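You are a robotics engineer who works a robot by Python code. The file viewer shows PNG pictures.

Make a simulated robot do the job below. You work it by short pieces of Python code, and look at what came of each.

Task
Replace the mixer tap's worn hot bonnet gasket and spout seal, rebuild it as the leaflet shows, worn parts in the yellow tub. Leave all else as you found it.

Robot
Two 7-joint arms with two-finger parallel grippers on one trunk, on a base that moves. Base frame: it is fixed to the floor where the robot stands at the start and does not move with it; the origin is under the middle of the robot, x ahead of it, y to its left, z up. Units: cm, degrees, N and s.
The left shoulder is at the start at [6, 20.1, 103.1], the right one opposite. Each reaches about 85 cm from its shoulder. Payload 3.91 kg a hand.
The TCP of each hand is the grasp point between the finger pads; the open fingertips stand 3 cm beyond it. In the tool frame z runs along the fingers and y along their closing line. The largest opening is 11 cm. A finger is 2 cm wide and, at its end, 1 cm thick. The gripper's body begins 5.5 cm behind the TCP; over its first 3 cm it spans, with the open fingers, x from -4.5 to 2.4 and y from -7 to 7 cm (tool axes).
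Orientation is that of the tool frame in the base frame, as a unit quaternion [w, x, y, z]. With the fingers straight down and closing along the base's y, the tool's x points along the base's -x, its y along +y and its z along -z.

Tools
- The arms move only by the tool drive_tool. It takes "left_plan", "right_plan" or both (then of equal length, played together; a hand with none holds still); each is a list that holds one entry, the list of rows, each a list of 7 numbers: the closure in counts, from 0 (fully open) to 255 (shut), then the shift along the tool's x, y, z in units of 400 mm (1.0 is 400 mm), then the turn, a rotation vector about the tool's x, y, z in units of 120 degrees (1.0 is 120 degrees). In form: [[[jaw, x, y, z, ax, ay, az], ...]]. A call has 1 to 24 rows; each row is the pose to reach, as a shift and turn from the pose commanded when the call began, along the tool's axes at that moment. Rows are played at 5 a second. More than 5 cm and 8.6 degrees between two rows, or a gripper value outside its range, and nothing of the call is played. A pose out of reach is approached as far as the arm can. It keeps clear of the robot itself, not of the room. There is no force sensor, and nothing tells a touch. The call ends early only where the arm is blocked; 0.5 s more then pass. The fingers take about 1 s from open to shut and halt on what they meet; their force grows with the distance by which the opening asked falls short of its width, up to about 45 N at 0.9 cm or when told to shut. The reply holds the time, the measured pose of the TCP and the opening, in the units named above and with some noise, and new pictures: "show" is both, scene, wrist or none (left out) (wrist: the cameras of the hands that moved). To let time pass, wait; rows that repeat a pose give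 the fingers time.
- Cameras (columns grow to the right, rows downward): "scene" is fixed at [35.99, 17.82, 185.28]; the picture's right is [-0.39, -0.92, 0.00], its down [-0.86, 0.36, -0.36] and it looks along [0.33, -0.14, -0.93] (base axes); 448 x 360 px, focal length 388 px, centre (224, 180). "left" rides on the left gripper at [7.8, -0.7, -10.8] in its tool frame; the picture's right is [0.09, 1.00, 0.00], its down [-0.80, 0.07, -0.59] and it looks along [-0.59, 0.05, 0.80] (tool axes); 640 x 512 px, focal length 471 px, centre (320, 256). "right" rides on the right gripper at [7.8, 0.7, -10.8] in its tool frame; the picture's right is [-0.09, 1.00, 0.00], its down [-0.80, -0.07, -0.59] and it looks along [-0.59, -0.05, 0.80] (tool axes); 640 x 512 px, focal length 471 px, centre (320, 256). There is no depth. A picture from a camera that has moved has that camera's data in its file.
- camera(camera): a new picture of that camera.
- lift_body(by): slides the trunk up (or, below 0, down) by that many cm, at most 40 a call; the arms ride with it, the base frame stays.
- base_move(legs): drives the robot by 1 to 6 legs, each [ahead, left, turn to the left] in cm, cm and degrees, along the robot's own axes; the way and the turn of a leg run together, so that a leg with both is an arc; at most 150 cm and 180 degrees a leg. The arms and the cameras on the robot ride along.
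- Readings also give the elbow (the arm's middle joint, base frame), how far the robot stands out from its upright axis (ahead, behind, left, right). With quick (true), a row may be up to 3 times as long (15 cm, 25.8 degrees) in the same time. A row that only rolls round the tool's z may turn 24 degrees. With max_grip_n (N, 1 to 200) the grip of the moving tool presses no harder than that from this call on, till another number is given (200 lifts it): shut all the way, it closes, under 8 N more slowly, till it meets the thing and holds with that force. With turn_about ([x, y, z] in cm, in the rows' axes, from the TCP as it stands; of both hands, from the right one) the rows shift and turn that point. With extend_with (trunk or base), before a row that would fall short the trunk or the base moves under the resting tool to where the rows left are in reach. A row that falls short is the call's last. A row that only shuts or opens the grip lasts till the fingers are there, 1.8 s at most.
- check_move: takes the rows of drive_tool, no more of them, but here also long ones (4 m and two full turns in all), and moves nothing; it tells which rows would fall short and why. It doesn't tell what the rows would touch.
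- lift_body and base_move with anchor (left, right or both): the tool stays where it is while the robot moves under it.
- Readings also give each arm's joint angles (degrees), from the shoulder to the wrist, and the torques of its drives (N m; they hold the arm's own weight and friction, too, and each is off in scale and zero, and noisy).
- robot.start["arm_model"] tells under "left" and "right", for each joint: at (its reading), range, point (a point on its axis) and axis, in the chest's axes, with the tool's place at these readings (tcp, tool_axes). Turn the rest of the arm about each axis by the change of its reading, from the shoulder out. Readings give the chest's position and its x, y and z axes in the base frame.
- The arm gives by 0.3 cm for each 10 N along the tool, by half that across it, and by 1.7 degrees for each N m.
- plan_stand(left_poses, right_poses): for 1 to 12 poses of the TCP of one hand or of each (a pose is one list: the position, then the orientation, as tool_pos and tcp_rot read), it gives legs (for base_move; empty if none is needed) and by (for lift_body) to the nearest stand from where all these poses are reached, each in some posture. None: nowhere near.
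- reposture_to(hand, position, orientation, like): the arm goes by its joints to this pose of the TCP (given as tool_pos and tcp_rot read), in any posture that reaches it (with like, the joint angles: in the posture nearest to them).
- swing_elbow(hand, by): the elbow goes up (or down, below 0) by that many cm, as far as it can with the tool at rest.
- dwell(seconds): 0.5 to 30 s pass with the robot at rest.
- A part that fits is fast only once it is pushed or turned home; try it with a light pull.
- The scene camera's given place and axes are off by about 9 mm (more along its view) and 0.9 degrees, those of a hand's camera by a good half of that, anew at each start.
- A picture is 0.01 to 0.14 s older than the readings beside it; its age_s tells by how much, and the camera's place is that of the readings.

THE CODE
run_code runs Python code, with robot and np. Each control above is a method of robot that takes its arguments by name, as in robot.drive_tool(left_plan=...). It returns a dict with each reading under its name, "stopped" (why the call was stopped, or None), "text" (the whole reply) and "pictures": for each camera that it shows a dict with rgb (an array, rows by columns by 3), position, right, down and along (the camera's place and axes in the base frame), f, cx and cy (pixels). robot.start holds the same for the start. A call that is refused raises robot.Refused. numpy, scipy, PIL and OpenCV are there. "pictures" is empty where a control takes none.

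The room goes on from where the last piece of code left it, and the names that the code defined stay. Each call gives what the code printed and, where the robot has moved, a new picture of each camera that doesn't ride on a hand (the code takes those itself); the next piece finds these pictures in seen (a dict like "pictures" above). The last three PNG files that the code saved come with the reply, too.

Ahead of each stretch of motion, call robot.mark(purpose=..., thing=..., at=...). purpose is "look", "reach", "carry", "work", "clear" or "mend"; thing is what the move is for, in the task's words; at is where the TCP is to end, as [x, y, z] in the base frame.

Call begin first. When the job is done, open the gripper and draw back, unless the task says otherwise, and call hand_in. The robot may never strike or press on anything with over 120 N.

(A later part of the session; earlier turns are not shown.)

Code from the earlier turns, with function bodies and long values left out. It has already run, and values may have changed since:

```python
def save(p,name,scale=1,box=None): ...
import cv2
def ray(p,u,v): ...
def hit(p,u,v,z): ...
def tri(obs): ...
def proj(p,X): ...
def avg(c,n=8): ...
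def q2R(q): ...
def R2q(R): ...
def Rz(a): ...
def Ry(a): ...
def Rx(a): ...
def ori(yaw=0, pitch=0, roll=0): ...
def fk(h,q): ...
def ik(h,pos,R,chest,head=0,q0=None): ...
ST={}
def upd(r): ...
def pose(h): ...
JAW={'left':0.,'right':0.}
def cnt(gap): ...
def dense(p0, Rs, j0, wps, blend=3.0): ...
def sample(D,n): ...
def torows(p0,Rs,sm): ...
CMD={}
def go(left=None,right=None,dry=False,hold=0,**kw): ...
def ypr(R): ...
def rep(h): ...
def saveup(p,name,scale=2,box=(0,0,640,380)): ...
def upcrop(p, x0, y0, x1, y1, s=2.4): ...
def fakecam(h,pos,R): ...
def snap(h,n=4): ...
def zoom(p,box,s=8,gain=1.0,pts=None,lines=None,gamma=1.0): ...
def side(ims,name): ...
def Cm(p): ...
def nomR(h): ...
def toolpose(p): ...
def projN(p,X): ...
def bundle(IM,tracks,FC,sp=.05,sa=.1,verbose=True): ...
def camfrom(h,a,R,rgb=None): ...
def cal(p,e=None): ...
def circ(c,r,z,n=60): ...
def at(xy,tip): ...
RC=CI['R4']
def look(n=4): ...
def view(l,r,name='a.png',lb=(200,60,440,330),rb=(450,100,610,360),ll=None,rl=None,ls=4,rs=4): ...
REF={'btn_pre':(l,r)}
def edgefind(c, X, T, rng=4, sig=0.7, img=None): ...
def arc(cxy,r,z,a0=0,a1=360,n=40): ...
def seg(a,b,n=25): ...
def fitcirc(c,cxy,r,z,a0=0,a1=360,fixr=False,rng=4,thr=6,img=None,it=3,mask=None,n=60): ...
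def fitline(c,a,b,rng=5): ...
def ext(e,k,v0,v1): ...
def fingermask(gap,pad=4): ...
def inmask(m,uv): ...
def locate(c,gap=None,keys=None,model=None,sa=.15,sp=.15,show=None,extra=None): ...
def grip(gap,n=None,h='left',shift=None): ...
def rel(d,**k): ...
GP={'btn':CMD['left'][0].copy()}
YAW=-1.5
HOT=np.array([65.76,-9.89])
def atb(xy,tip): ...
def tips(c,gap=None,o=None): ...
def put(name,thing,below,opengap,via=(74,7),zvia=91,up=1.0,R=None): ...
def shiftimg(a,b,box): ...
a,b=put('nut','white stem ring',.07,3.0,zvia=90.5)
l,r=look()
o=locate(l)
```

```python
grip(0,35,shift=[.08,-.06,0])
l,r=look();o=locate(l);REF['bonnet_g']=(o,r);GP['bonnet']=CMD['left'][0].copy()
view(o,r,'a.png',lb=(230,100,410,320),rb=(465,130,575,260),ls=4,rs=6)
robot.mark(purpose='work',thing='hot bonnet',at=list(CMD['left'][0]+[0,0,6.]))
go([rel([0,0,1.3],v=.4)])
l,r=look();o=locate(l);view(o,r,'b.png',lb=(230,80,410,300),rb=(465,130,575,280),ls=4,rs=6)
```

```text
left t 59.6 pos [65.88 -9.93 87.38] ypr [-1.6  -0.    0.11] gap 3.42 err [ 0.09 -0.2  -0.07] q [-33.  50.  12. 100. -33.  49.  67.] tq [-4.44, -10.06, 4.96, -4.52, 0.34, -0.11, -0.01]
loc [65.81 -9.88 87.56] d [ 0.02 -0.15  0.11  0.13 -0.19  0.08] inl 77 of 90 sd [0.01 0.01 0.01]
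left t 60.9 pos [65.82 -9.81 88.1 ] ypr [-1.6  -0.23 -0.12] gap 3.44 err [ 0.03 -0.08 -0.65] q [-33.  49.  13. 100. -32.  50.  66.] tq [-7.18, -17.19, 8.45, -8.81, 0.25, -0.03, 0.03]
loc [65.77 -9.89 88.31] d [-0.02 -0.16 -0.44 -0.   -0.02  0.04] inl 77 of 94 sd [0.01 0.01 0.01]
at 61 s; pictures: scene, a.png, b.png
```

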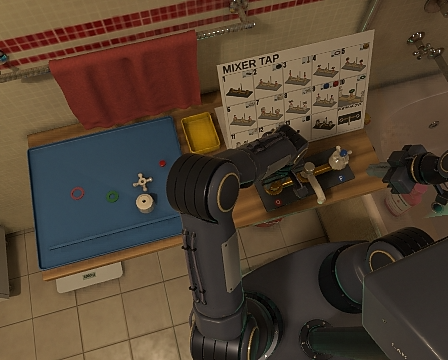

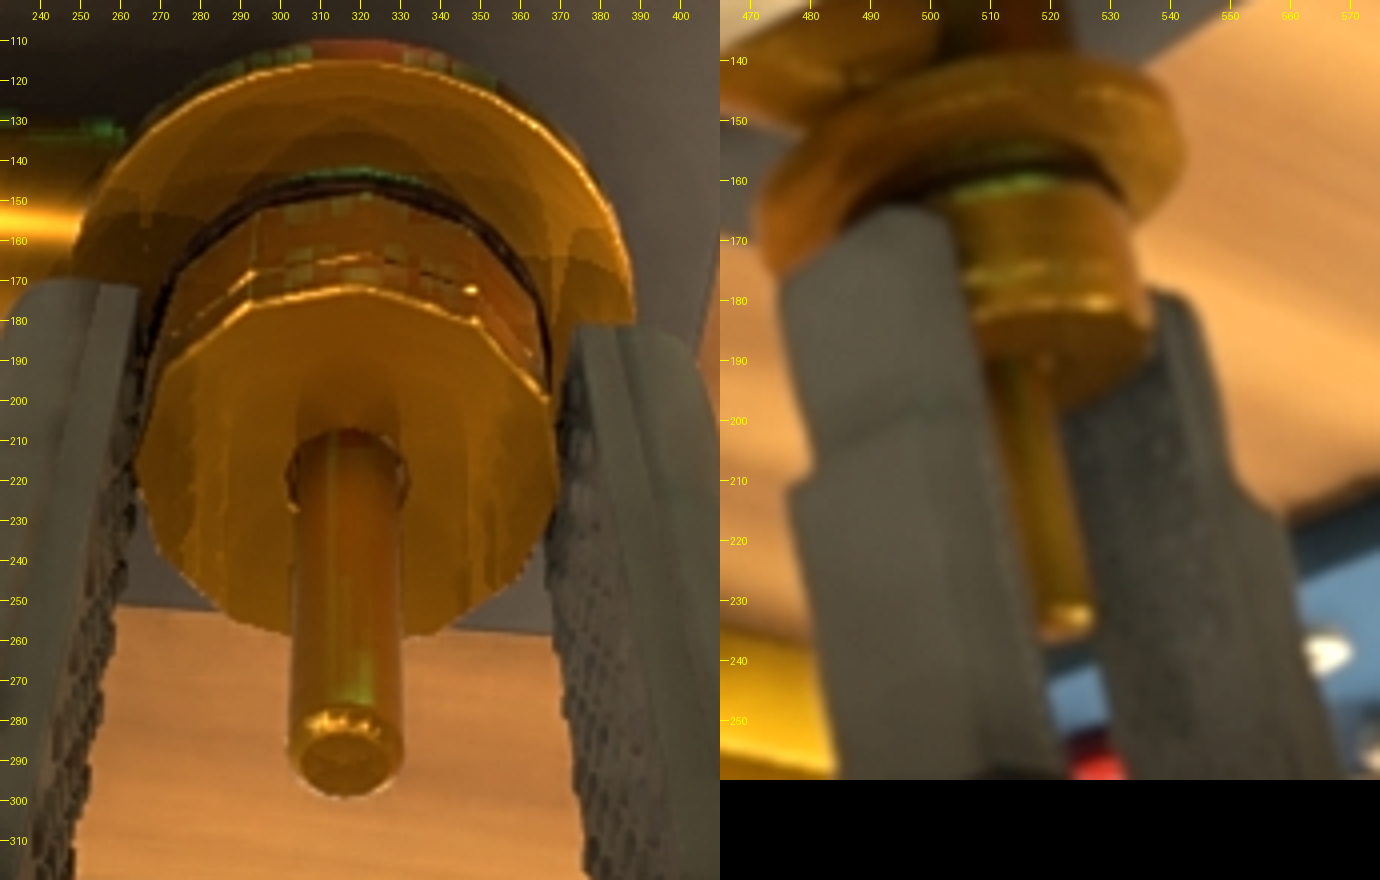

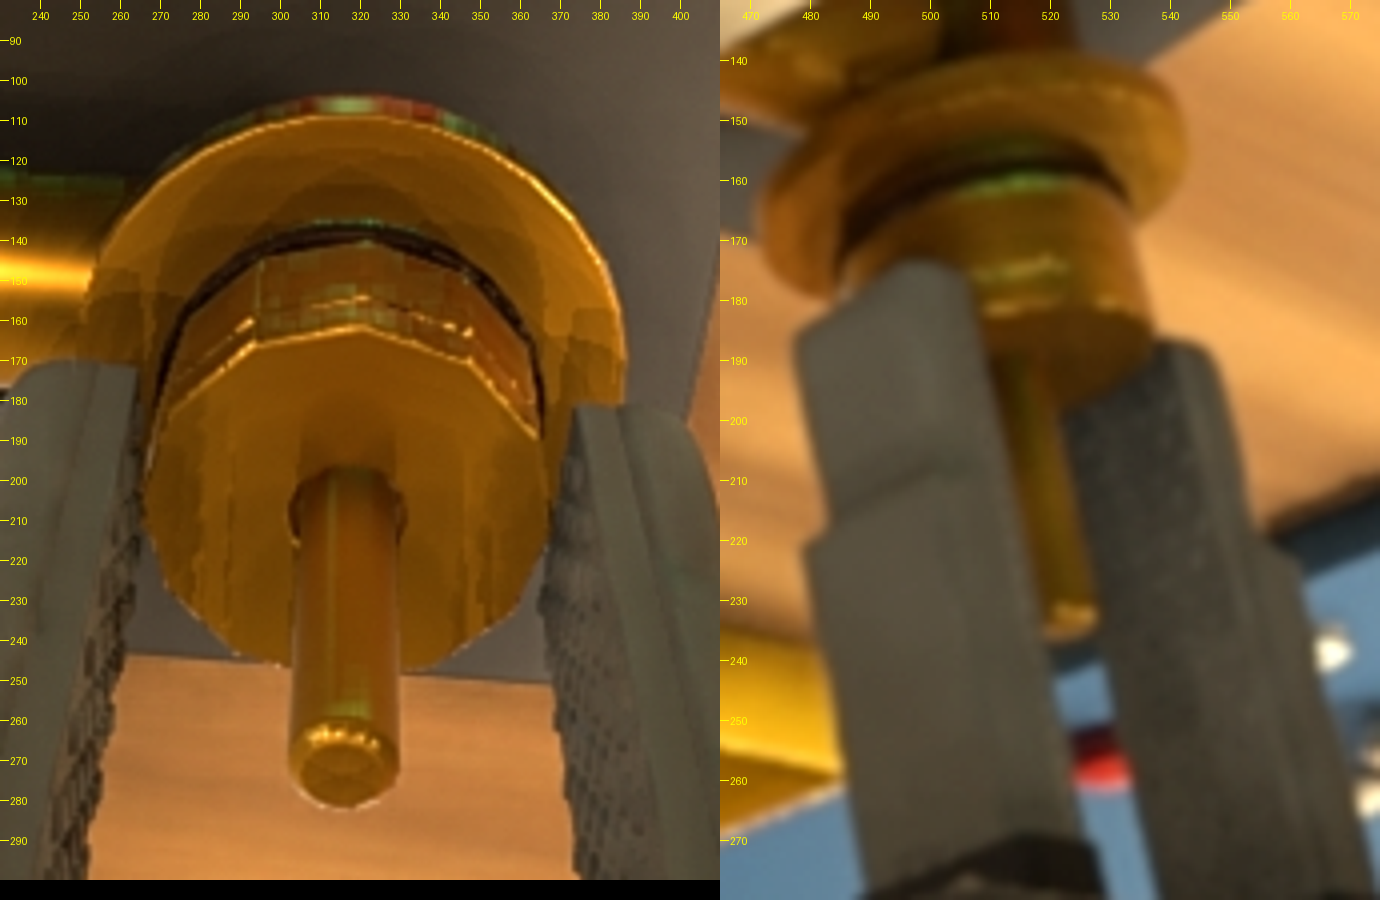

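```python
REF['bonnet_pull']=(o,r)
robot.mark(purpose='work',thing='hot bonnet',at=list(CMD['left'][0]+[0,0,-.5]))
go([rel([0,0,-.5],v=.5,b=0),dict(R=ori(YAW+40),w=7)])
l,r=look();o=locate(l);view(o,r,'b.png',lb=(230,80,410,300),rb=(465,130,575,280),ls=4,rs=6)
print(ST['left joints allow a turn about the tool\'s z of'] if 'left joints allow a turn about the tool\'s z of' in ST else [k for k in ST])
```

```text
left t 62.9 pos [65.78 -9.93 88.25] ypr [38.28 -0.25 -0.03] gap 3.29 err [-0.01 -0.2   0.  ] q [-39.  49.   4. 100. -24.  48. 100.] tq [-6.5, -11.43, 5.93, -6.54, 0.59, -0.95, 0.02]
loc [65.84 -9.87 88.41] d [ 0.05 -0.14  0.16  0.19  0.18 -0.44] inl 70 of 94 sd [0.01 0.01 0.01]
[300.0, -140.0]
at 63 s; pictures: scene, b.png
```

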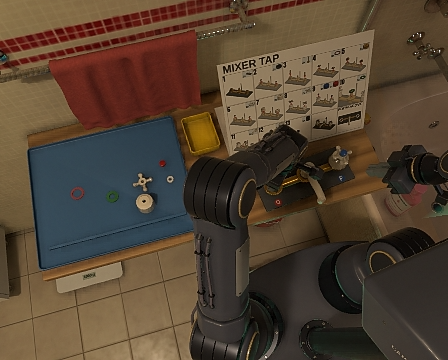

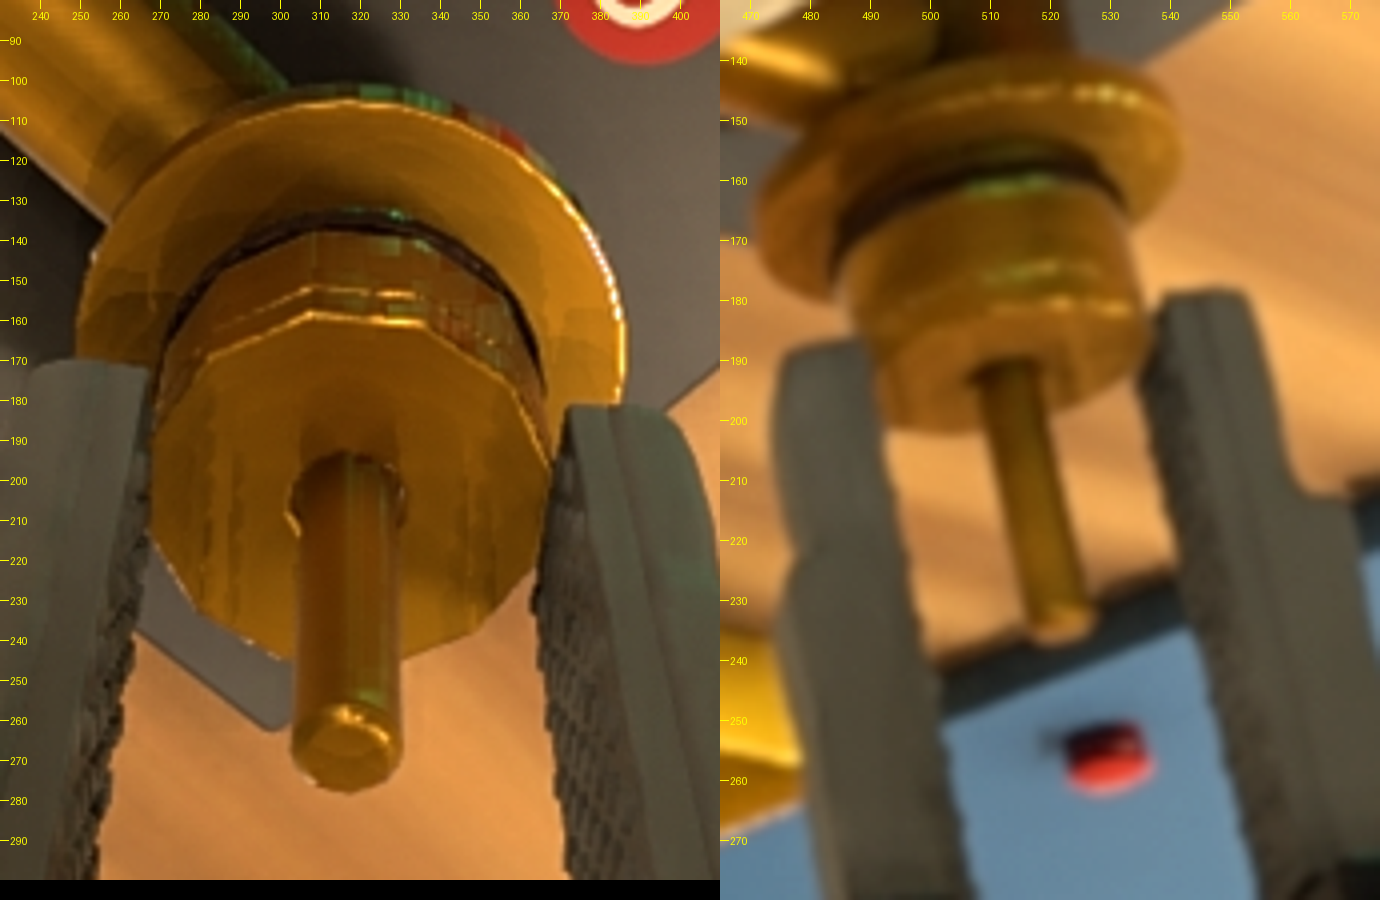

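```python
REF['bonnet_t1']=(o,r)
go([rel([0,0,.12],R=ori(YAW+110),w=7.8)])
l,r=look();o=locate(l);REF['bonnet_t2']=(o,r);view(o,r,'b.png',lb=(230,80,410,300),rb=(465,130,575,280),ls=4,rs=6)
print(ST['left joints allow a turn about the tool\'s z of'],ST['left_elbow'])
```

```text
left t 65.3 pos [65.86 -9.89 88.24] ypr [108.23   0.16  -0.03] gap 3.3 err [ 0.07 -0.16 -0.13] q [-52.  49. -13. 100.  -7.  45. 156.] tq [-6.19, -12.54, 3.04, -7.66, 0.6, -0.48, 0.08]
loc [65.59 -9.72 88.23] d [-0.2   0.01 -0.14  0.13 -0.13  0.11] inl 38 of 42 sd [0.02 0.02 0.02]
[360.0, -70.0] [50.64, 6.71, 130.94]
at 65 s; pictures: scene, b.png
```

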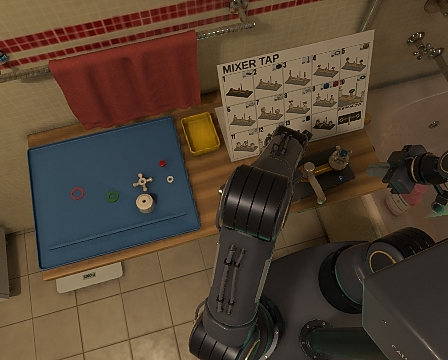

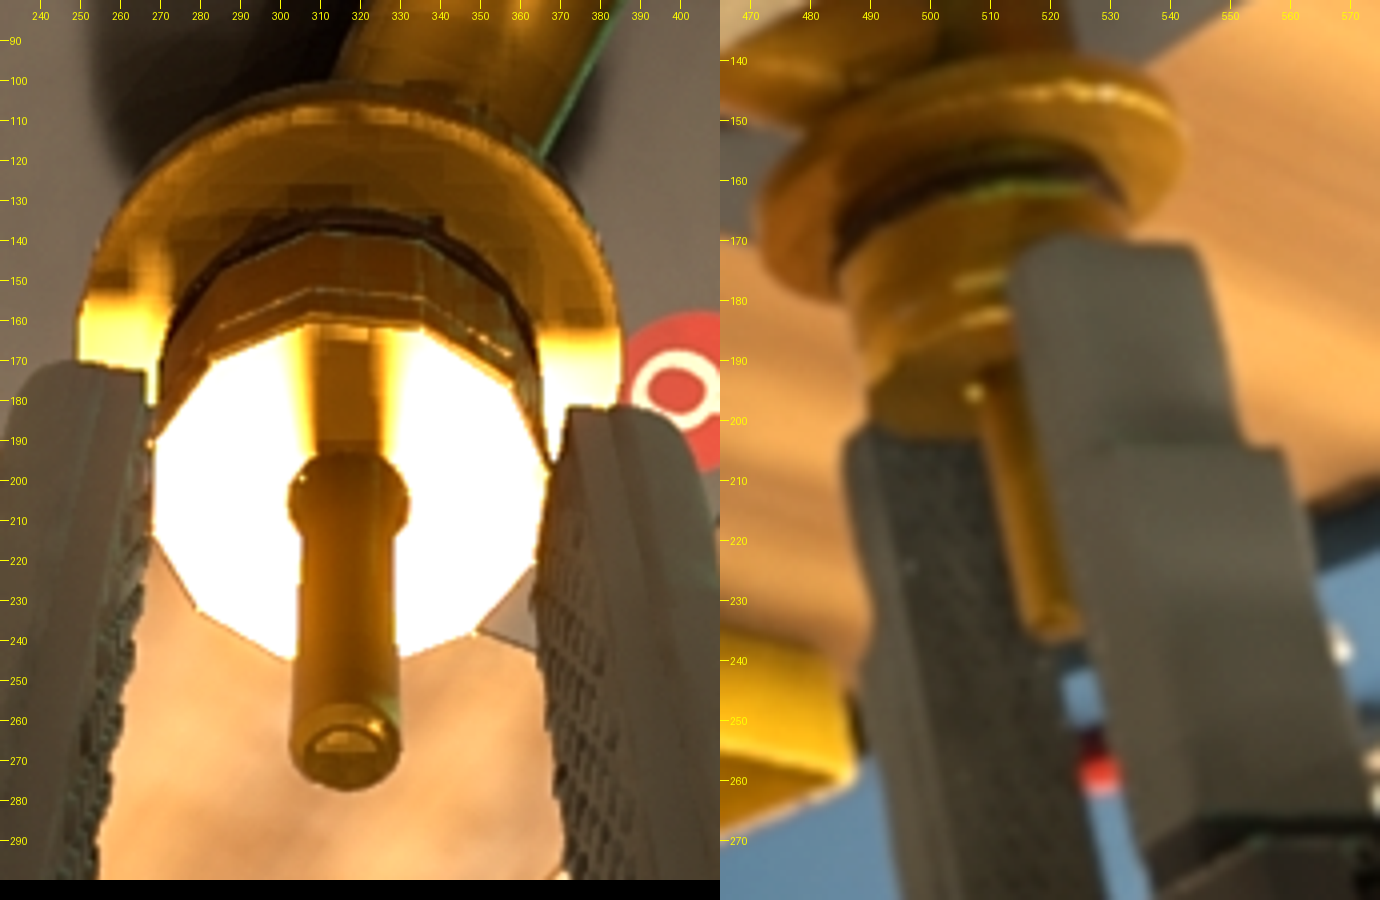

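```python
def roll(deg,step=21,dz=0,gap=None,hold=0,**kw):
    # deg>0: anticlockwise from above; dz>0: up
    a,R=CMD['left'];lim=step if dz==0 else min(step,8.2)
    n=int(np.ceil(abs(deg)/lim+.9));w=np.ones(n);w[0]=.6;w[-1]=.5;t=np.cumsum(w)/w.sum()
    j=JAW['left'] if gap is None else cnt(gap);k=0;t0=0
    parts=int(np.ceil(n/24));m=int(np.ceil(n/parts))
    while k<n:
        tt=t[k:k+m]
        rows=[[j,0,0,float(-dz*(x-t0)/40),0,0,float(-deg*(x-t0)/120)] for x in tt]
        r=upd(robot.drive_tool(left_plan=[rows],**kw));t0=tt[-1];k+=m
        CMD['left']=(a+np.array([0,0,dz*t0]),Rz(deg*t0)@R);JAW['left']=j
        if r['stopped']: print('STOPPED',r['text']);break
    rep('left');return r
print(robot.check_move(left_plan=[[[255,0,0,0,0,0,x/120] for x in range(20,301,20)]])['text'])
robot.mark(purpose='reach',thing='hot bonnet',at=at(HOT,84.55))
grip(4.7)
go([dict(p=[65.76,-9.8,87.55],R=ori(YAW+100),v=.6)])
roll(-290)
l,r=look();view(l,r,'b.png',lb=(210,80,430,320),rb=(455,130,585,280),ls=4,rs=6);print(l['meas'][0])
```

```text
every row is in reach
left t 67.0 pos [65.81 -9.92 88.19] ypr [108.23   0.25   0.04] gap 4.71 err [ 0.02 -0.19 -0.18] q [-52.  49. -13. 100.  -7.  45. 156.] tq [-3.93, -11.03, 1.06, -5.0, -0.07, 0.05, 0.03]
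left t 67.8 pos [65.83 -9.92 87.37] ypr [98.44 -0.16  0.01] gap 4.71 err [ 0.07 -0.12 -0.18] q [-50.  50. -11. 100.  -9.  44. 148.] tq [-4.88, -10.75, 1.61, -5.19, 0.01, 0.17, 0.02]
left t 71.3 pos [65.88 -9.82 87.52] ypr [168.29   0.1    0.13] gap 4.71 err [ 0.12 -0.02 -0.03] q [  -8.   62.   49.  100.  -63.   69. -104.] tq [-6.32, -11.75, 7.92, -2.87, 0.06, 0.16, -0.02]
[65.75 -9.82 87.44]
at 71 s; pictures: scene, b.png
```

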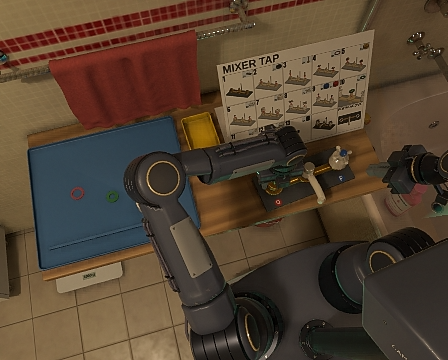

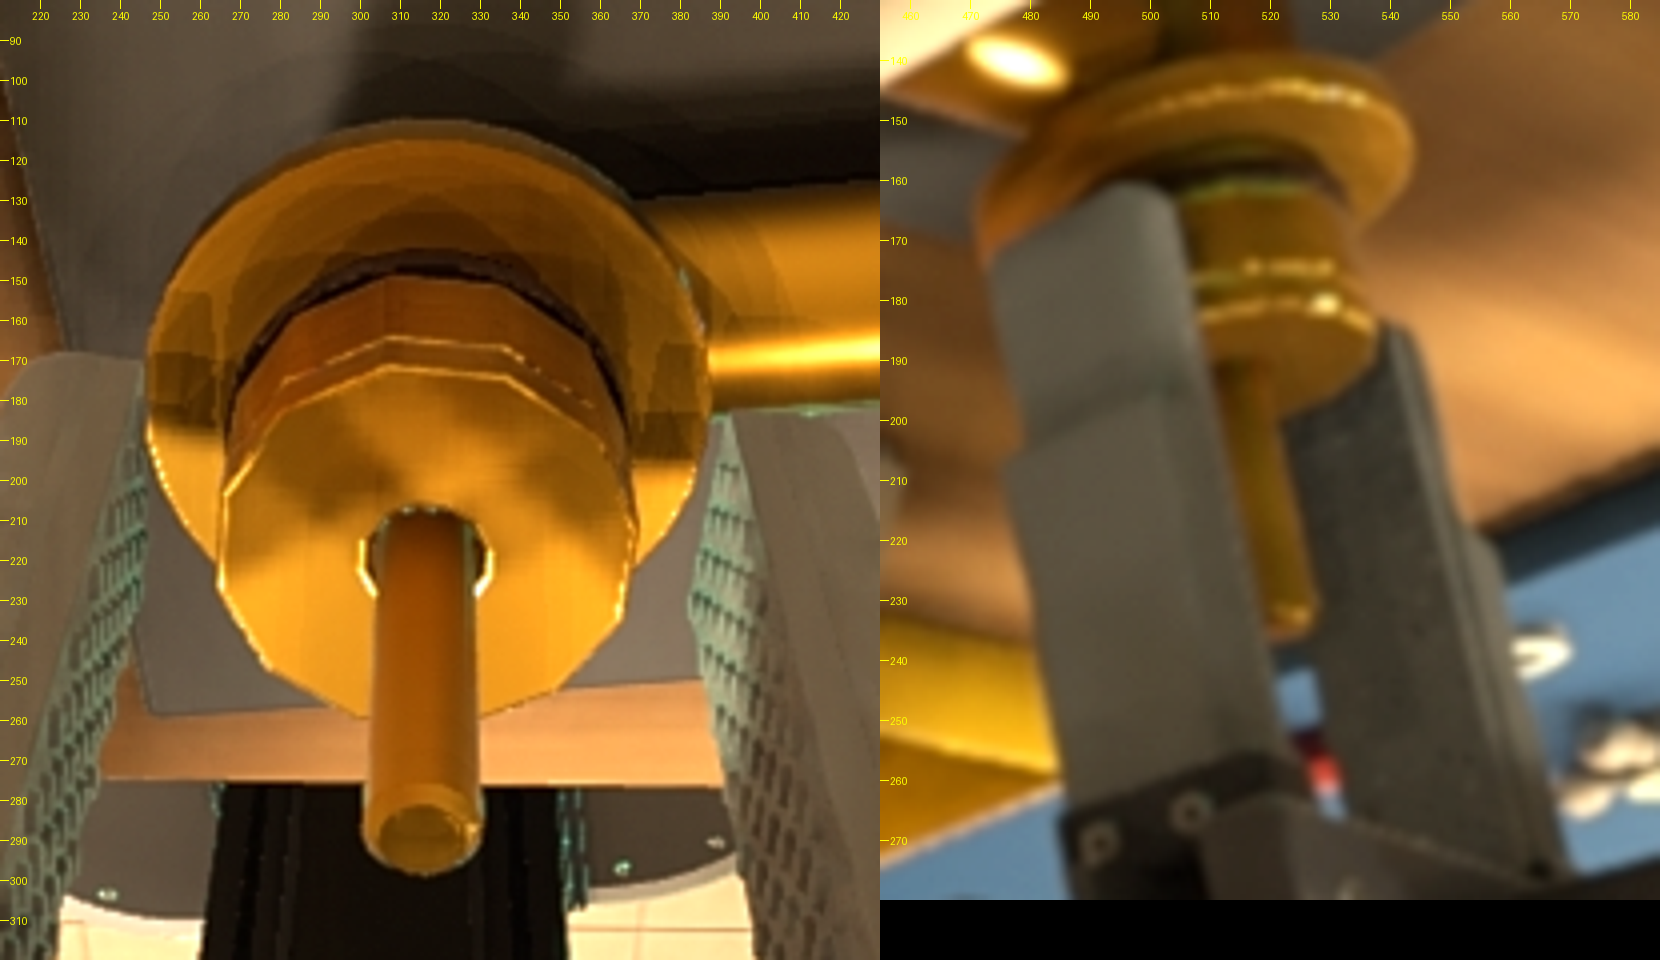

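```python
grip(0,40)
l0,r0=look();REF['bonnet_g2']=(l0,r0)
robot.mark(purpose='work',thing='hot bonnet',at=list(CMD['left'][0]+[0,0,.3]))
go([rel([0,0,.2],R=Rz(7)@CMD['left'][1])])
roll(183,step=18)
l,r=look();o=locate(l);REF['bonnet_t3']=(o,r);view(o,r,'b.png',lb=(230,80,410,320),rb=(465,130,575,280),ls=4,rs=7)
```

```text
left t 72.2 pos [65.79 -9.96 87.5 ] ypr [168.41  -0.24   0.09] gap 3.31 err [ 0.03 -0.16 -0.05] q [  -8.   62.   48.  101.  -63.   68. -103.] tq [-5.87, -11.16, 7.86, -3.02, -0.06, -0.05, 0.03]
left t 72.8 pos [65.79 -9.97 87.51] ypr [175.3   -0.23   0.11] gap 3.31 err [ 0.03 -0.17 -0.24] q [ -9.  62.  47. 101. -62.  68. -97.] tq [-6.65, -13.23, 8.72, -3.33, 0.06, 0.02, -0.01]
left t 75.6 pos [66.02 -9.77 87.46] ypr [-1.49  0.11  0.  ] gap 3.31 err [ 0.26  0.03 -0.29] q [-32.  50.  14. 100. -34.  50.  68.] tq [-6.03, -12.34, 5.26, -4.9, 0.63, 0.54, 0.07]
loc [65.87 -9.88 87.75] d [ 0.11 -0.08  0.    0.06 -0.15  0.08] inl 77 of 90 sd [0.01 0.01 0.01]
at 76 s; pictures: scene, b.png
```

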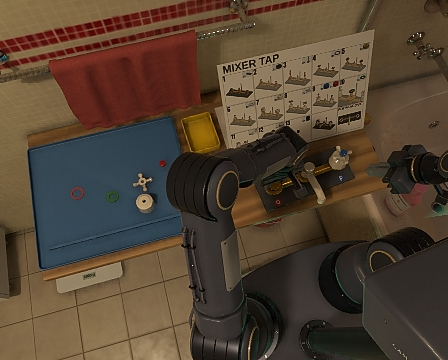

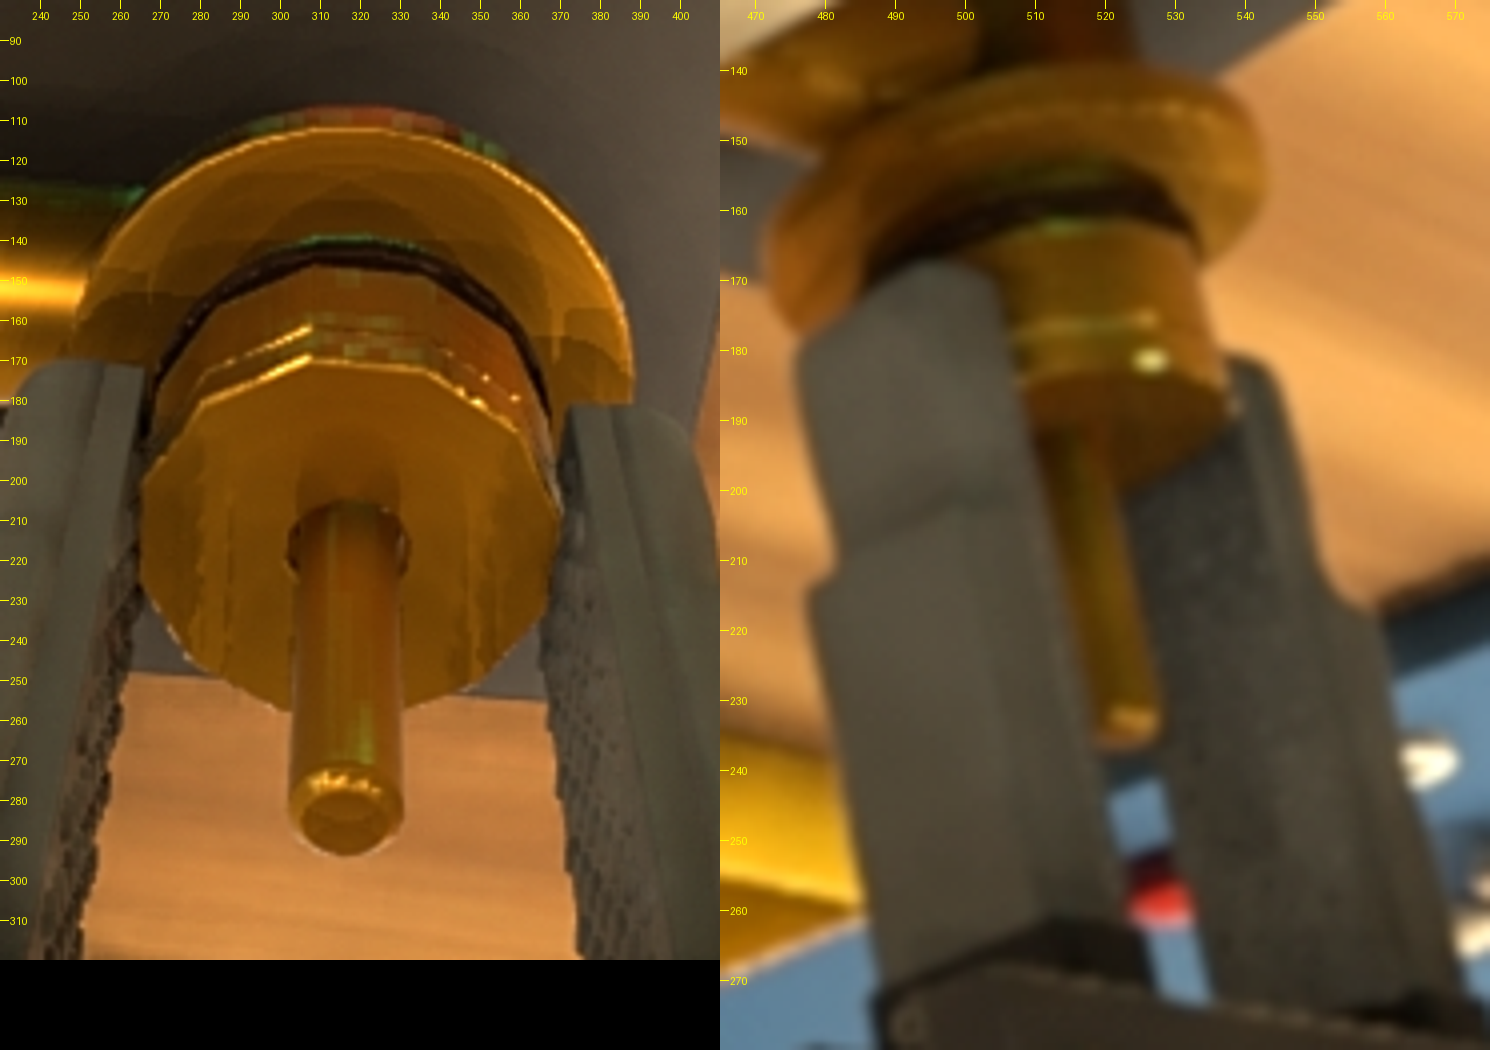

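```python
go([rel([0,0,.25],R=Rz(7)@CMD['left'][1])])
l,r=look();o=locate(l);ra=r
roll(103,step=18)
l,r=look();o=locate(l);REF['bonnet_t4']=(o,r)
side([zoom(o,(230,80,410,320),3,1.3),zoom(ra,(475,135,555,245),7,1.4),zoom(r,(475,135,555,245),7,1.4)],'b.png')
```

```text
left t 76.1 pos [66.03 -9.76 87.46] ypr [ 5.39  0.11 -0.01] gap 3.31 err [ 0.27  0.04 -0.54] q [-33.  50.  12. 100. -32.  49.  74.] tq [-6.27, -14.37, 6.46, -5.24, 0.77, 0.44, 0.02]
loc [65.85 -9.9  87.88] d [ 0.09 -0.1  -0.12  0.09 -0.06 -0.11] inl 68 of 84 sd [0.01 0.01 0.01]
left t 77.8 pos [65.93 -9.89 87.64] ypr [108.64  -0.     0.  ] gap 3.31 err [ 0.17 -0.09 -0.36] q [-52.  50. -13. 100.  -7.  44. 156.] tq [-6.27, -13.11, 2.23, -7.39, 0.4, 0.03, 0.03]
loc [65.61 -9.74 87.58] d [-0.15  0.06 -0.42  0.07 -0.1   0.18] inl 33 of 40 sd [0.02 0.02 0.01]
at 78 s; pictures: scene, b.png
```

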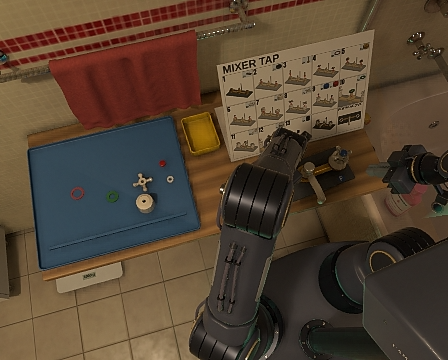

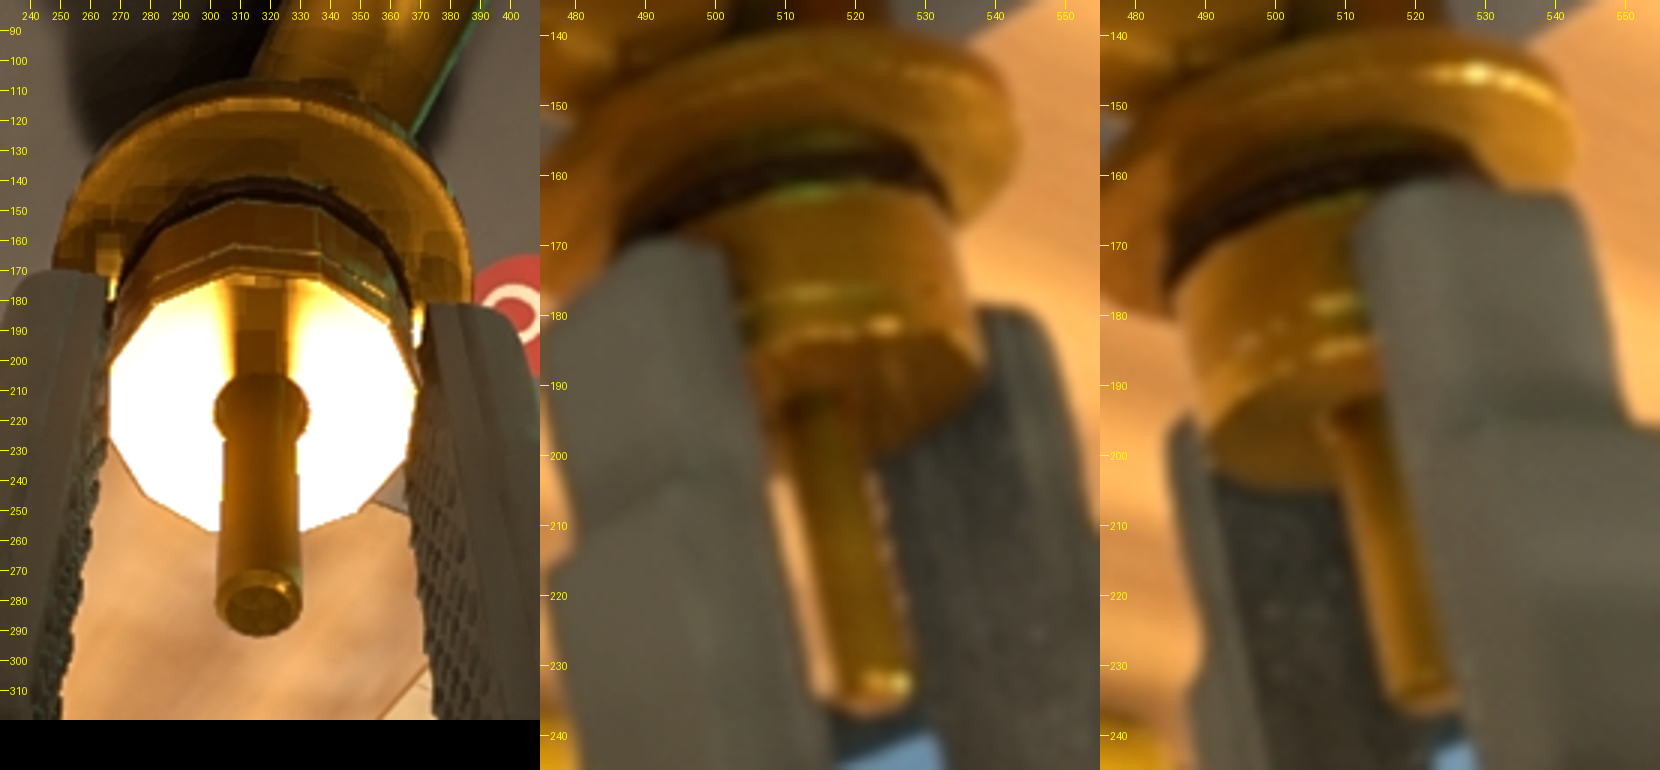

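```python
robot.mark(purpose='work',thing='hot bonnet',at=at(HOT,85))
grip(4.7)
go([dict(p=[65.76,-9.8,87.75],R=Rz(-7)@CMD['left'][1])])
roll(-293)
grip(0,40)
l0,r0=look()
go([rel([0,0,.35],R=Rz(7)@CMD['left'][1])])
l1,r1=look()
roll(183,step=18)
l,r=look();o=locate(l);REF['bonnet_t5']=(o,r)
side([zoom(o,(230,80,410,320),3,1.3),zoom(r1,(475,135,555,245),7,1.4),zoom(r,(475,135,555,245),7,1.4)],'b.png')
```

```text
left t 78.5 pos [65.87 -9.88 87.88] ypr [108.14  -0.16   0.03] gap 4.74 err [ 0.11 -0.08 -0.12] q [-52.  50. -13. 100.  -7.  44. 156.] tq [-4.41, -10.56, 1.18, -5.13, -0.08, 0.19, -0.04]
left t 79.2 pos [ 65.87 -10.    87.5 ] ypr [101.61   0.07  -0.09] gap 4.74 err [ 0.11 -0.2  -0.25] q [-51.  50. -12. 100.  -8.  44. 151.] tq [-4.07, -11.09, 1.22, -4.86, -0.06, 0.03, 0.0]
left t 82.6 pos [65.9  -9.99 87.5 ] ypr [168.18   0.09   0.24] gap 4.74 err [ 0.14 -0.19 -0.25] q [  -8.   62.   49.  100.  -63.   69. -104.] tq [-5.71, -12.07, 7.93, -3.07, 0.05, 0.11, 0.06]
left t 83.7 pos [65.74 -9.8  87.6 ] ypr [168.18  -0.01   0.11] gap 3.35 err [-0.02  0.   -0.15] q [  -8.   62.   49.  100.  -63.   69. -104.] tq [-5.68, -11.65, 8.44, -3.19, -0.12, -0.14, 0.01]
left t 84.2 pos [65.74 -9.81 87.6 ] ypr [175.19  -0.     0.11] gap 3.35 err [-0.02 -0.01 -0.5 ] q [ -9.  62.  48. 100. -62.  68. -97.] tq [-6.75, -14.79, 11.59, -4.03, 0.21, -0.15, 0.01]
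left t 87.0 pos [65.93 -9.8  87.68] ypr [-1.49  0.35 -0.11] gap 3.35 err [ 0.17  0.   -0.42] q [-32.  50.  13. 100. -34.  50.  67.] tq [-6.7, -13.51, 6.6, -5.52, 0.68, 0.23, 0.06]
loc [65.88 -9.9  88.  ] d [ 0.12 -0.1  -0.1  -0.07 -0.14 -0.2 ] inl 69 of 83 sd [0.01 0.01 0.01]
at 87 s; pictures: scene, b.png
```

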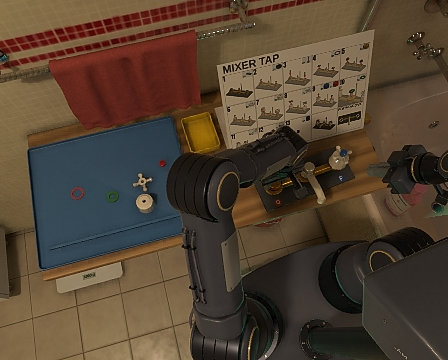

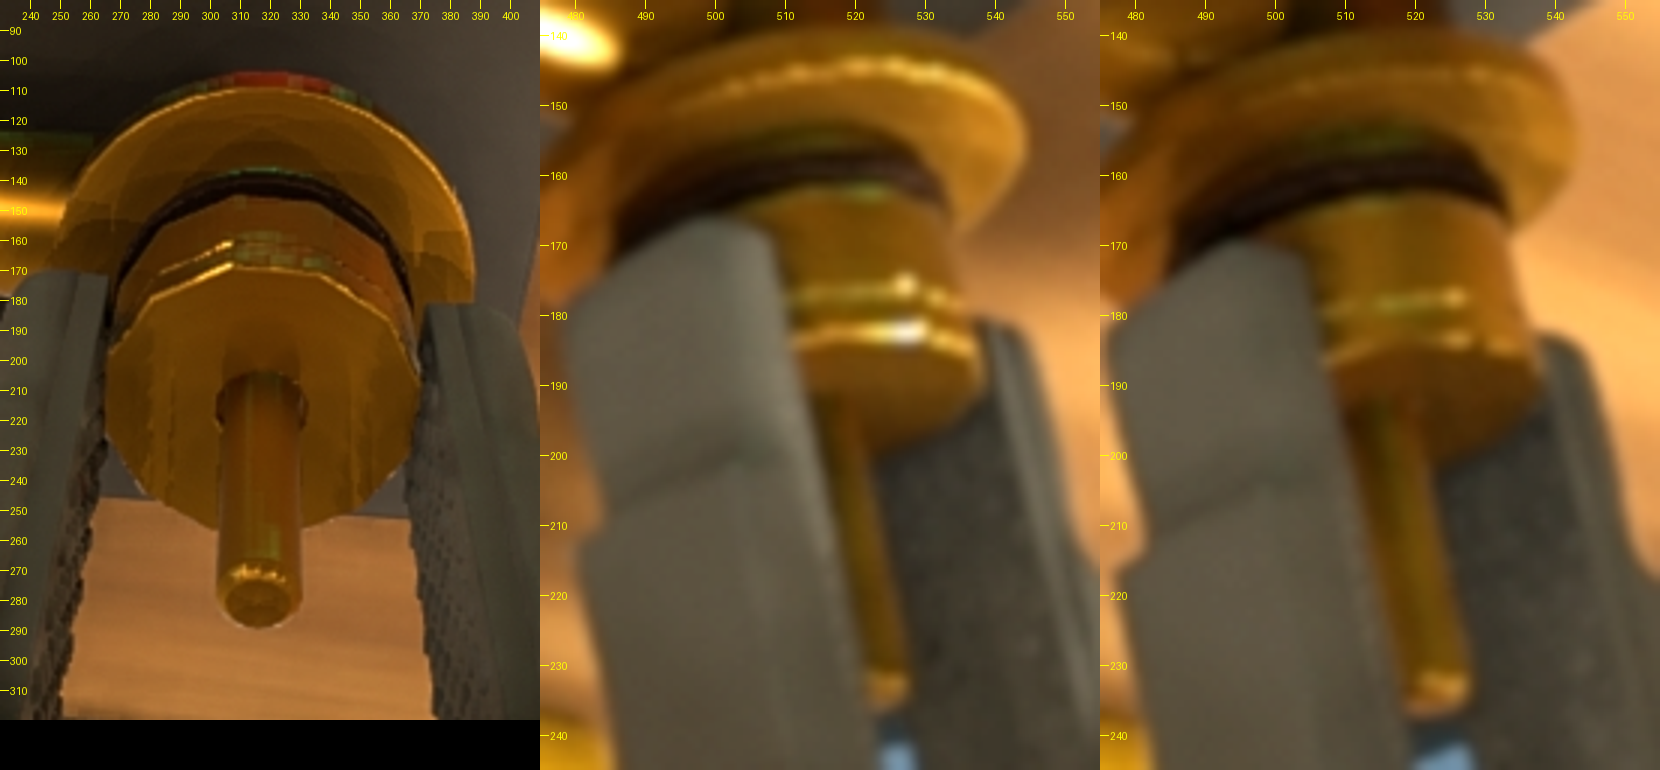

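```python
print(robot.check_move(left_plan=[[[255,0,0,0,0,0,-x/120] for x in range(20,141,20)]])['text'])
roll(80,step=18)
l,r1=look()
tq=ST['left_joint torques']
side([zoom(l,(230,80,410,320),3,1.3),zoom(r1,(475,135,555,245),7,1.4)],'b.png');o=locate(l)
```

```text
every row is in reach
left t 88.5 pos [65.84 -9.6  87.65] ypr [78.39  0.16  0.02] gap 3.35 err [ 0.08  0.2  -0.45] q [-46.  49.  -6. 100. -15.  45. 133.] tq [-7.25, -13.14, 5.02, -7.52, 0.78, -0.15, 0.01]
loc [65.77 -9.7  87.81] d [ 0.01  0.1  -0.29  0.08  0.14  0.05] inl 53 of 54 sd [0.02 0.02 0.01]
at 88 s; pictures: scene, b.png
```

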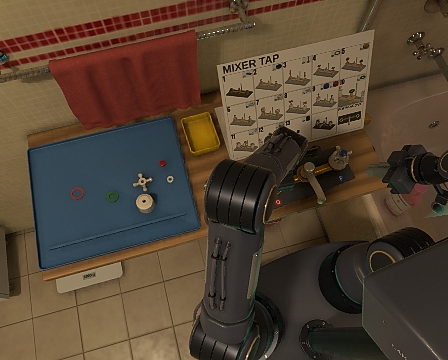

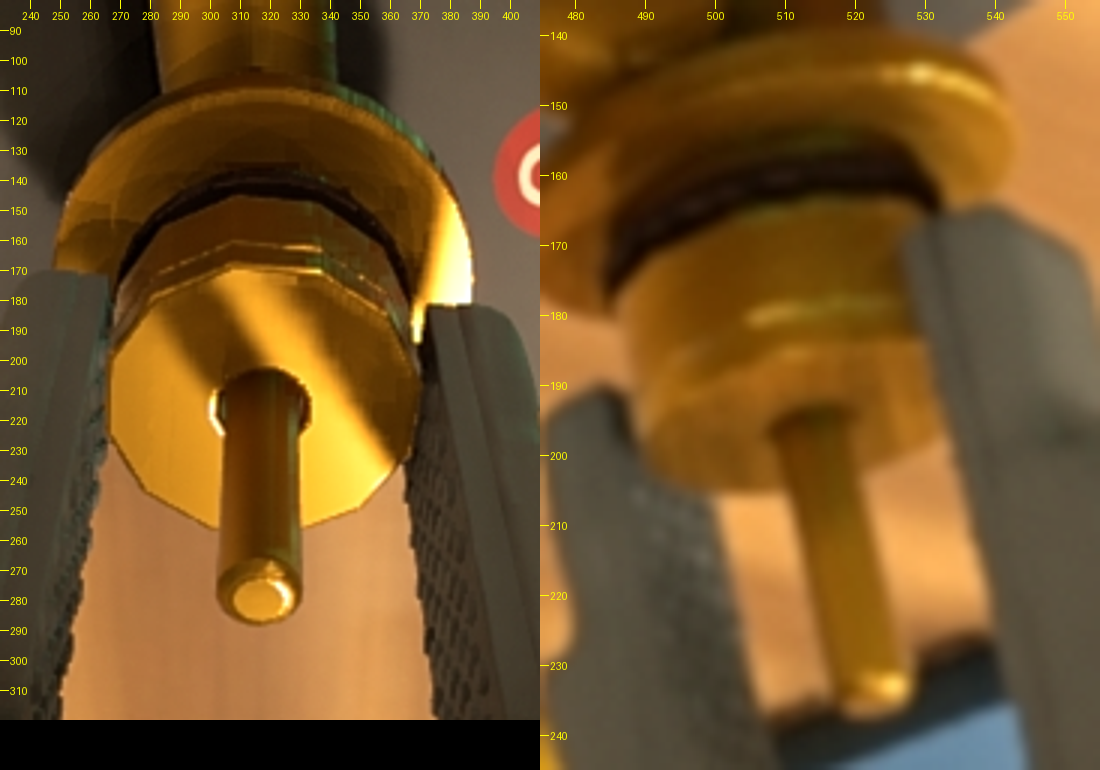

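```python
roll(70,step=18)
l,r1=look();print(ST['left_elbow'])
side([zoom(l,(230,80,410,320),3,1.3),zoom(r1,(475,135,555,245),7,1.4)],'b.png');o=locate(l)
```

```text
left t 89.8 pos [65.79 -9.79 87.86] ypr [148.57   0.22   0.06] gap 3.35 err [ 0.03  0.01 -0.24] q [-70.  57. -39. 100.  24.  47. 172.] tq [-6.39, -12.89, -1.4, -8.3, 0.98, -0.45, -0.01]
[44.66, -0.72, 129.39]
loc [65.68 -9.85 87.96] d [-0.08 -0.05 -0.14  0.13  0.33  0.06] inl 49 of 54 sd [0.02 0.02 0.01]
at 90 s; pictures: scene, b.png
```

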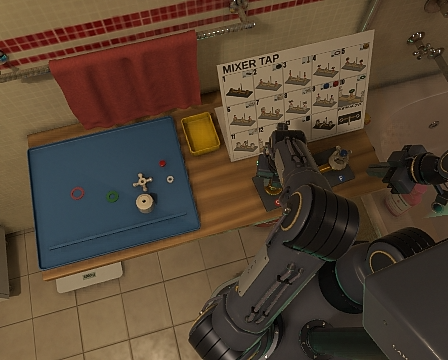

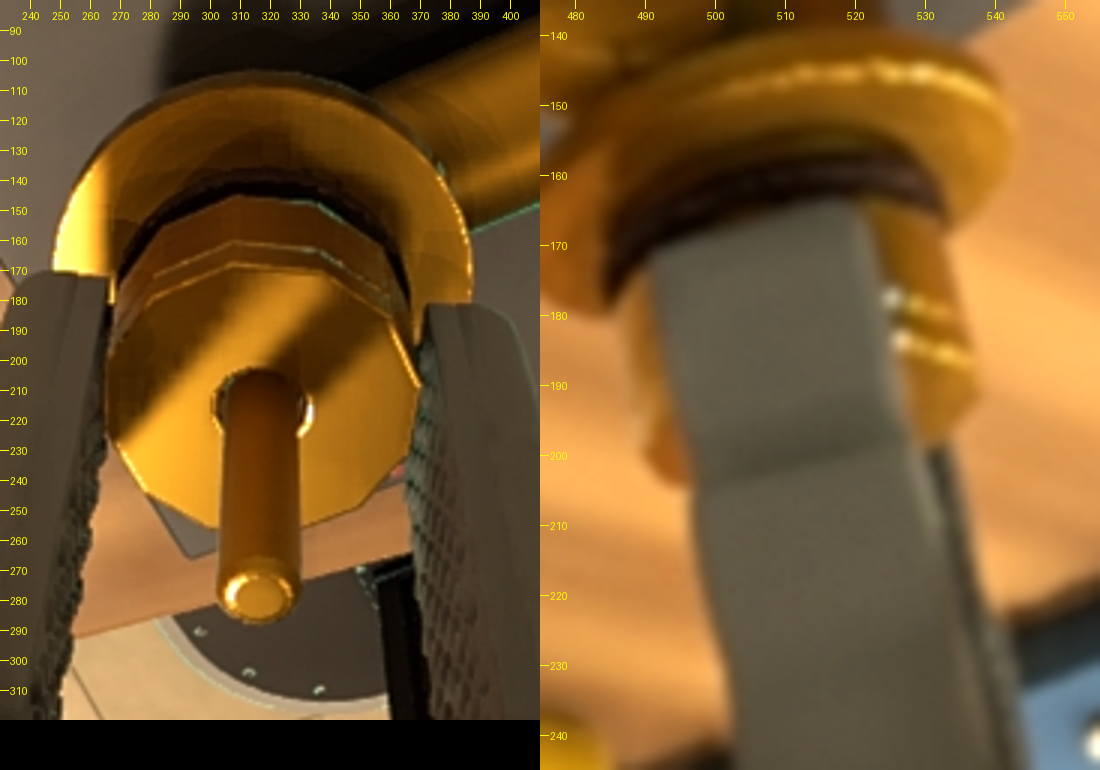

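```python
grip(4.7)
go([dict(p=[65.76,-9.8,87.85],R=Rz(-7)@CMD['left'][1])])
roll(-323)
grip(0,40)
l0,r0=look()
go([rel([0,0,.35],R=Rz(7)@CMD['left'][1])])
l1,r1=look()
roll(173,step=18)
l,r=look();o=locate(l);REF['bonnet_t6']=(o,r)
side([zoom(o,(230,80,410,320),3,1.3),zoom(r0,(475,135,555,245),5,1.4),zoom(r1,(475,135,555,245),5,1.4),zoom(r,(475,135,555,245),5,1.4)],'b.png')
```

```text
left t 90.6 pos [ 65.81 -10.04  87.89] ypr [148.53  -0.25   0.05] gap 4.73 err [ 0.05 -0.24 -0.21] q [-70.  57. -39. 100.  24.  47. 172.] tq [-4.16, -10.5, -2.12, -5.08, -0.09, 0.17, 0.02]
left t 91.2 pos [65.79 -9.93 87.6 ] ypr [141.57  -0.22  -0.08] gap 4.73 err [ 0.03 -0.13 -0.25] q [-71.  58. -40. 100.  25.  47. 164.] tq [-3.14, -10.63, -2.48, -5.04, 0.06, 0.16, 0.04]
left t 95.0 pos [65.74 -9.9  87.72] ypr [178.17   0.11   0.  ] gap 4.73 err [-0.02 -0.1  -0.13] q [ -19.   54.   32.  100.  -50.   58. -102.] tq [-6.02, -12.14, 6.19, -3.78, 0.01, 0.06, 0.04]
left t 96.3 pos [ 65.81 -10.    87.6 ] ypr [178.4   -0.11  -0.  ] gap 3.32 err [ 0.05 -0.2  -0.25] q [ -19.   54.   32.  100.  -50.   58. -102.] tq [-5.81, -11.65, 6.97, -4.48, 0.01, -0.08, 0.03]
left t 96.9 pos [ 65.81 -10.    87.61] ypr [-174.61   -0.11    0.01] gap 3.32 err [ 0.05 -0.2  -0.59] q [-20.  54.  31. 100. -48.  57. -95.] tq [-8.29, -15.15, 10.45, -5.86, 0.42, -0.27, 0.0]
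left t 99.4 pos [65.88 -9.85 87.68] ypr [-1.26 -0.12  0.11] gap 3.32 err [ 0.12 -0.05 -0.52] q [-49.  50.  -9. 100. -11.  45.  50.] tq [-8.27, -14.99, 4.85, -8.67, 0.97, -0.47, 0.05]
loc [65.81 -9.92 87.91] d [ 0.05 -0.12 -0.29  0.32 -0.18  0.06] inl 73 of 94 sd [0.01 0.01 0.01]
at 99 s; pictures: scene, b.png
```

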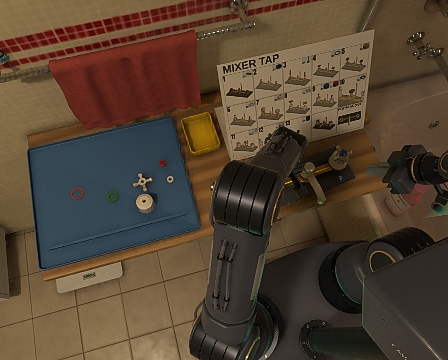

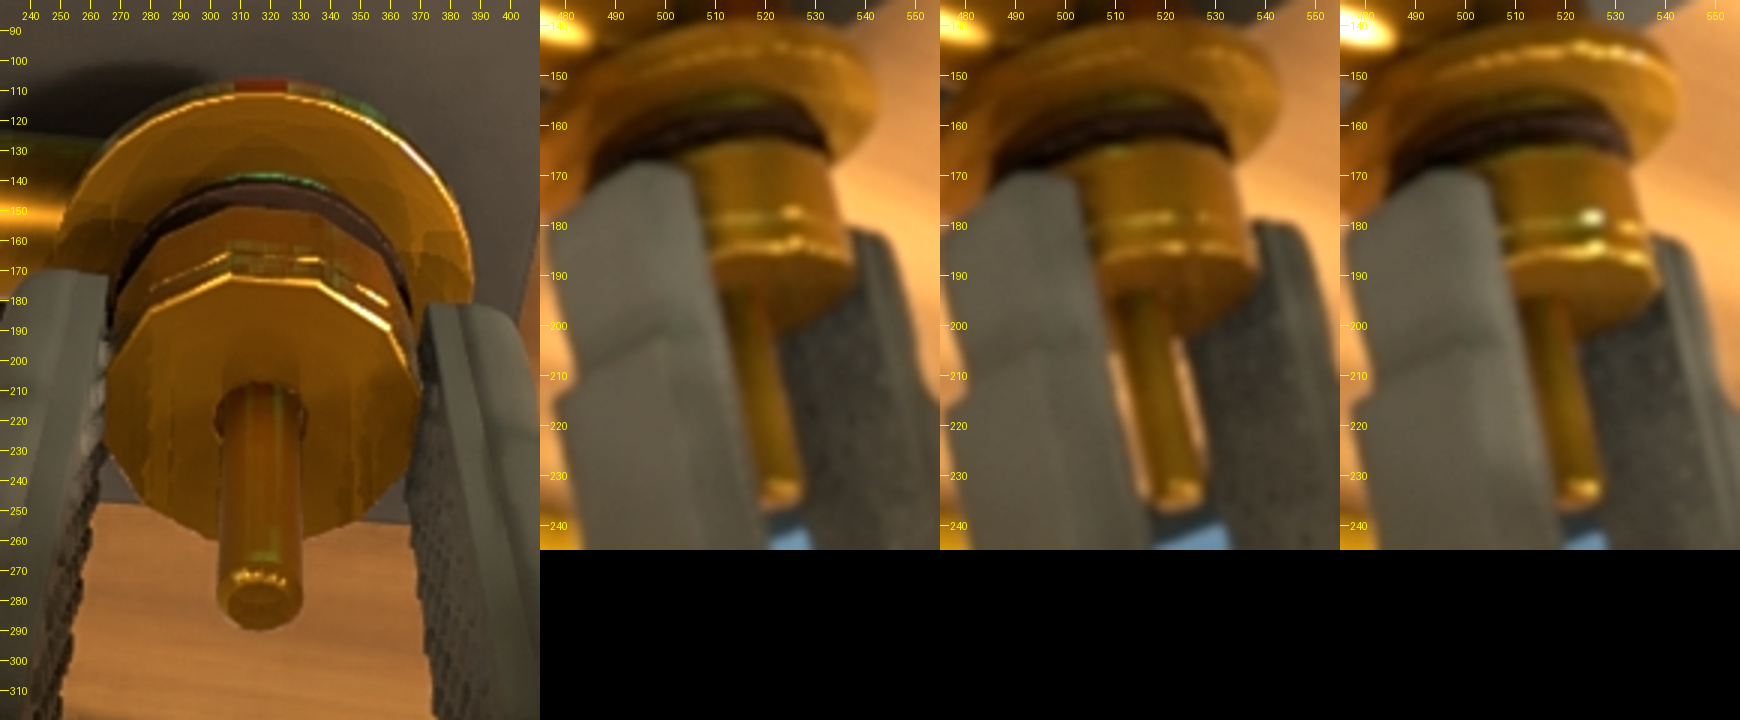

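```python
def rise(o):
    # rows of the stem's far tip edge in the hand picture (lower row = hand higher)
    X,T=arc(HOT,.4,89.3,np.degrees(np.arctan2(-o['tR'][1,0],-o['tR'][0,0]))-40,np.degrees(np.arctan2(-o['tR'][1,0],-o['tR'][0,0]))+40,9)
    uv,n,g=edgefind(o,X,T,8);return np.round(uv[:,1].max(),1)
roll(120,step=18)
l,r1=look();o=locate(l);print(rise(o))
side([zoom(l,(230,80,410,320),3,1.3),zoom(r1,(475,135,555,245),7,1.4)],'b.png')
```

```text
left t 101.3 pos [65.83 -9.82 87.73] ypr [118.41   0.16  -0.04] gap 3.32 err [ 0.07 -0.02 -0.47] q [-69.  56. -37. 100.  22.  47. 144.] tq [-7.65, -14.23, -0.66, -9.42, 1.24, -0.03, 0.0]
loc [65.75 -9.89 88.04] d [-0.01 -0.09 -0.16  0.22  0.17  0.  ] inl 36 of 38 sd [0.02 0.01 0.03]
289.1
at 101 s; pictures: scene, b.png
```

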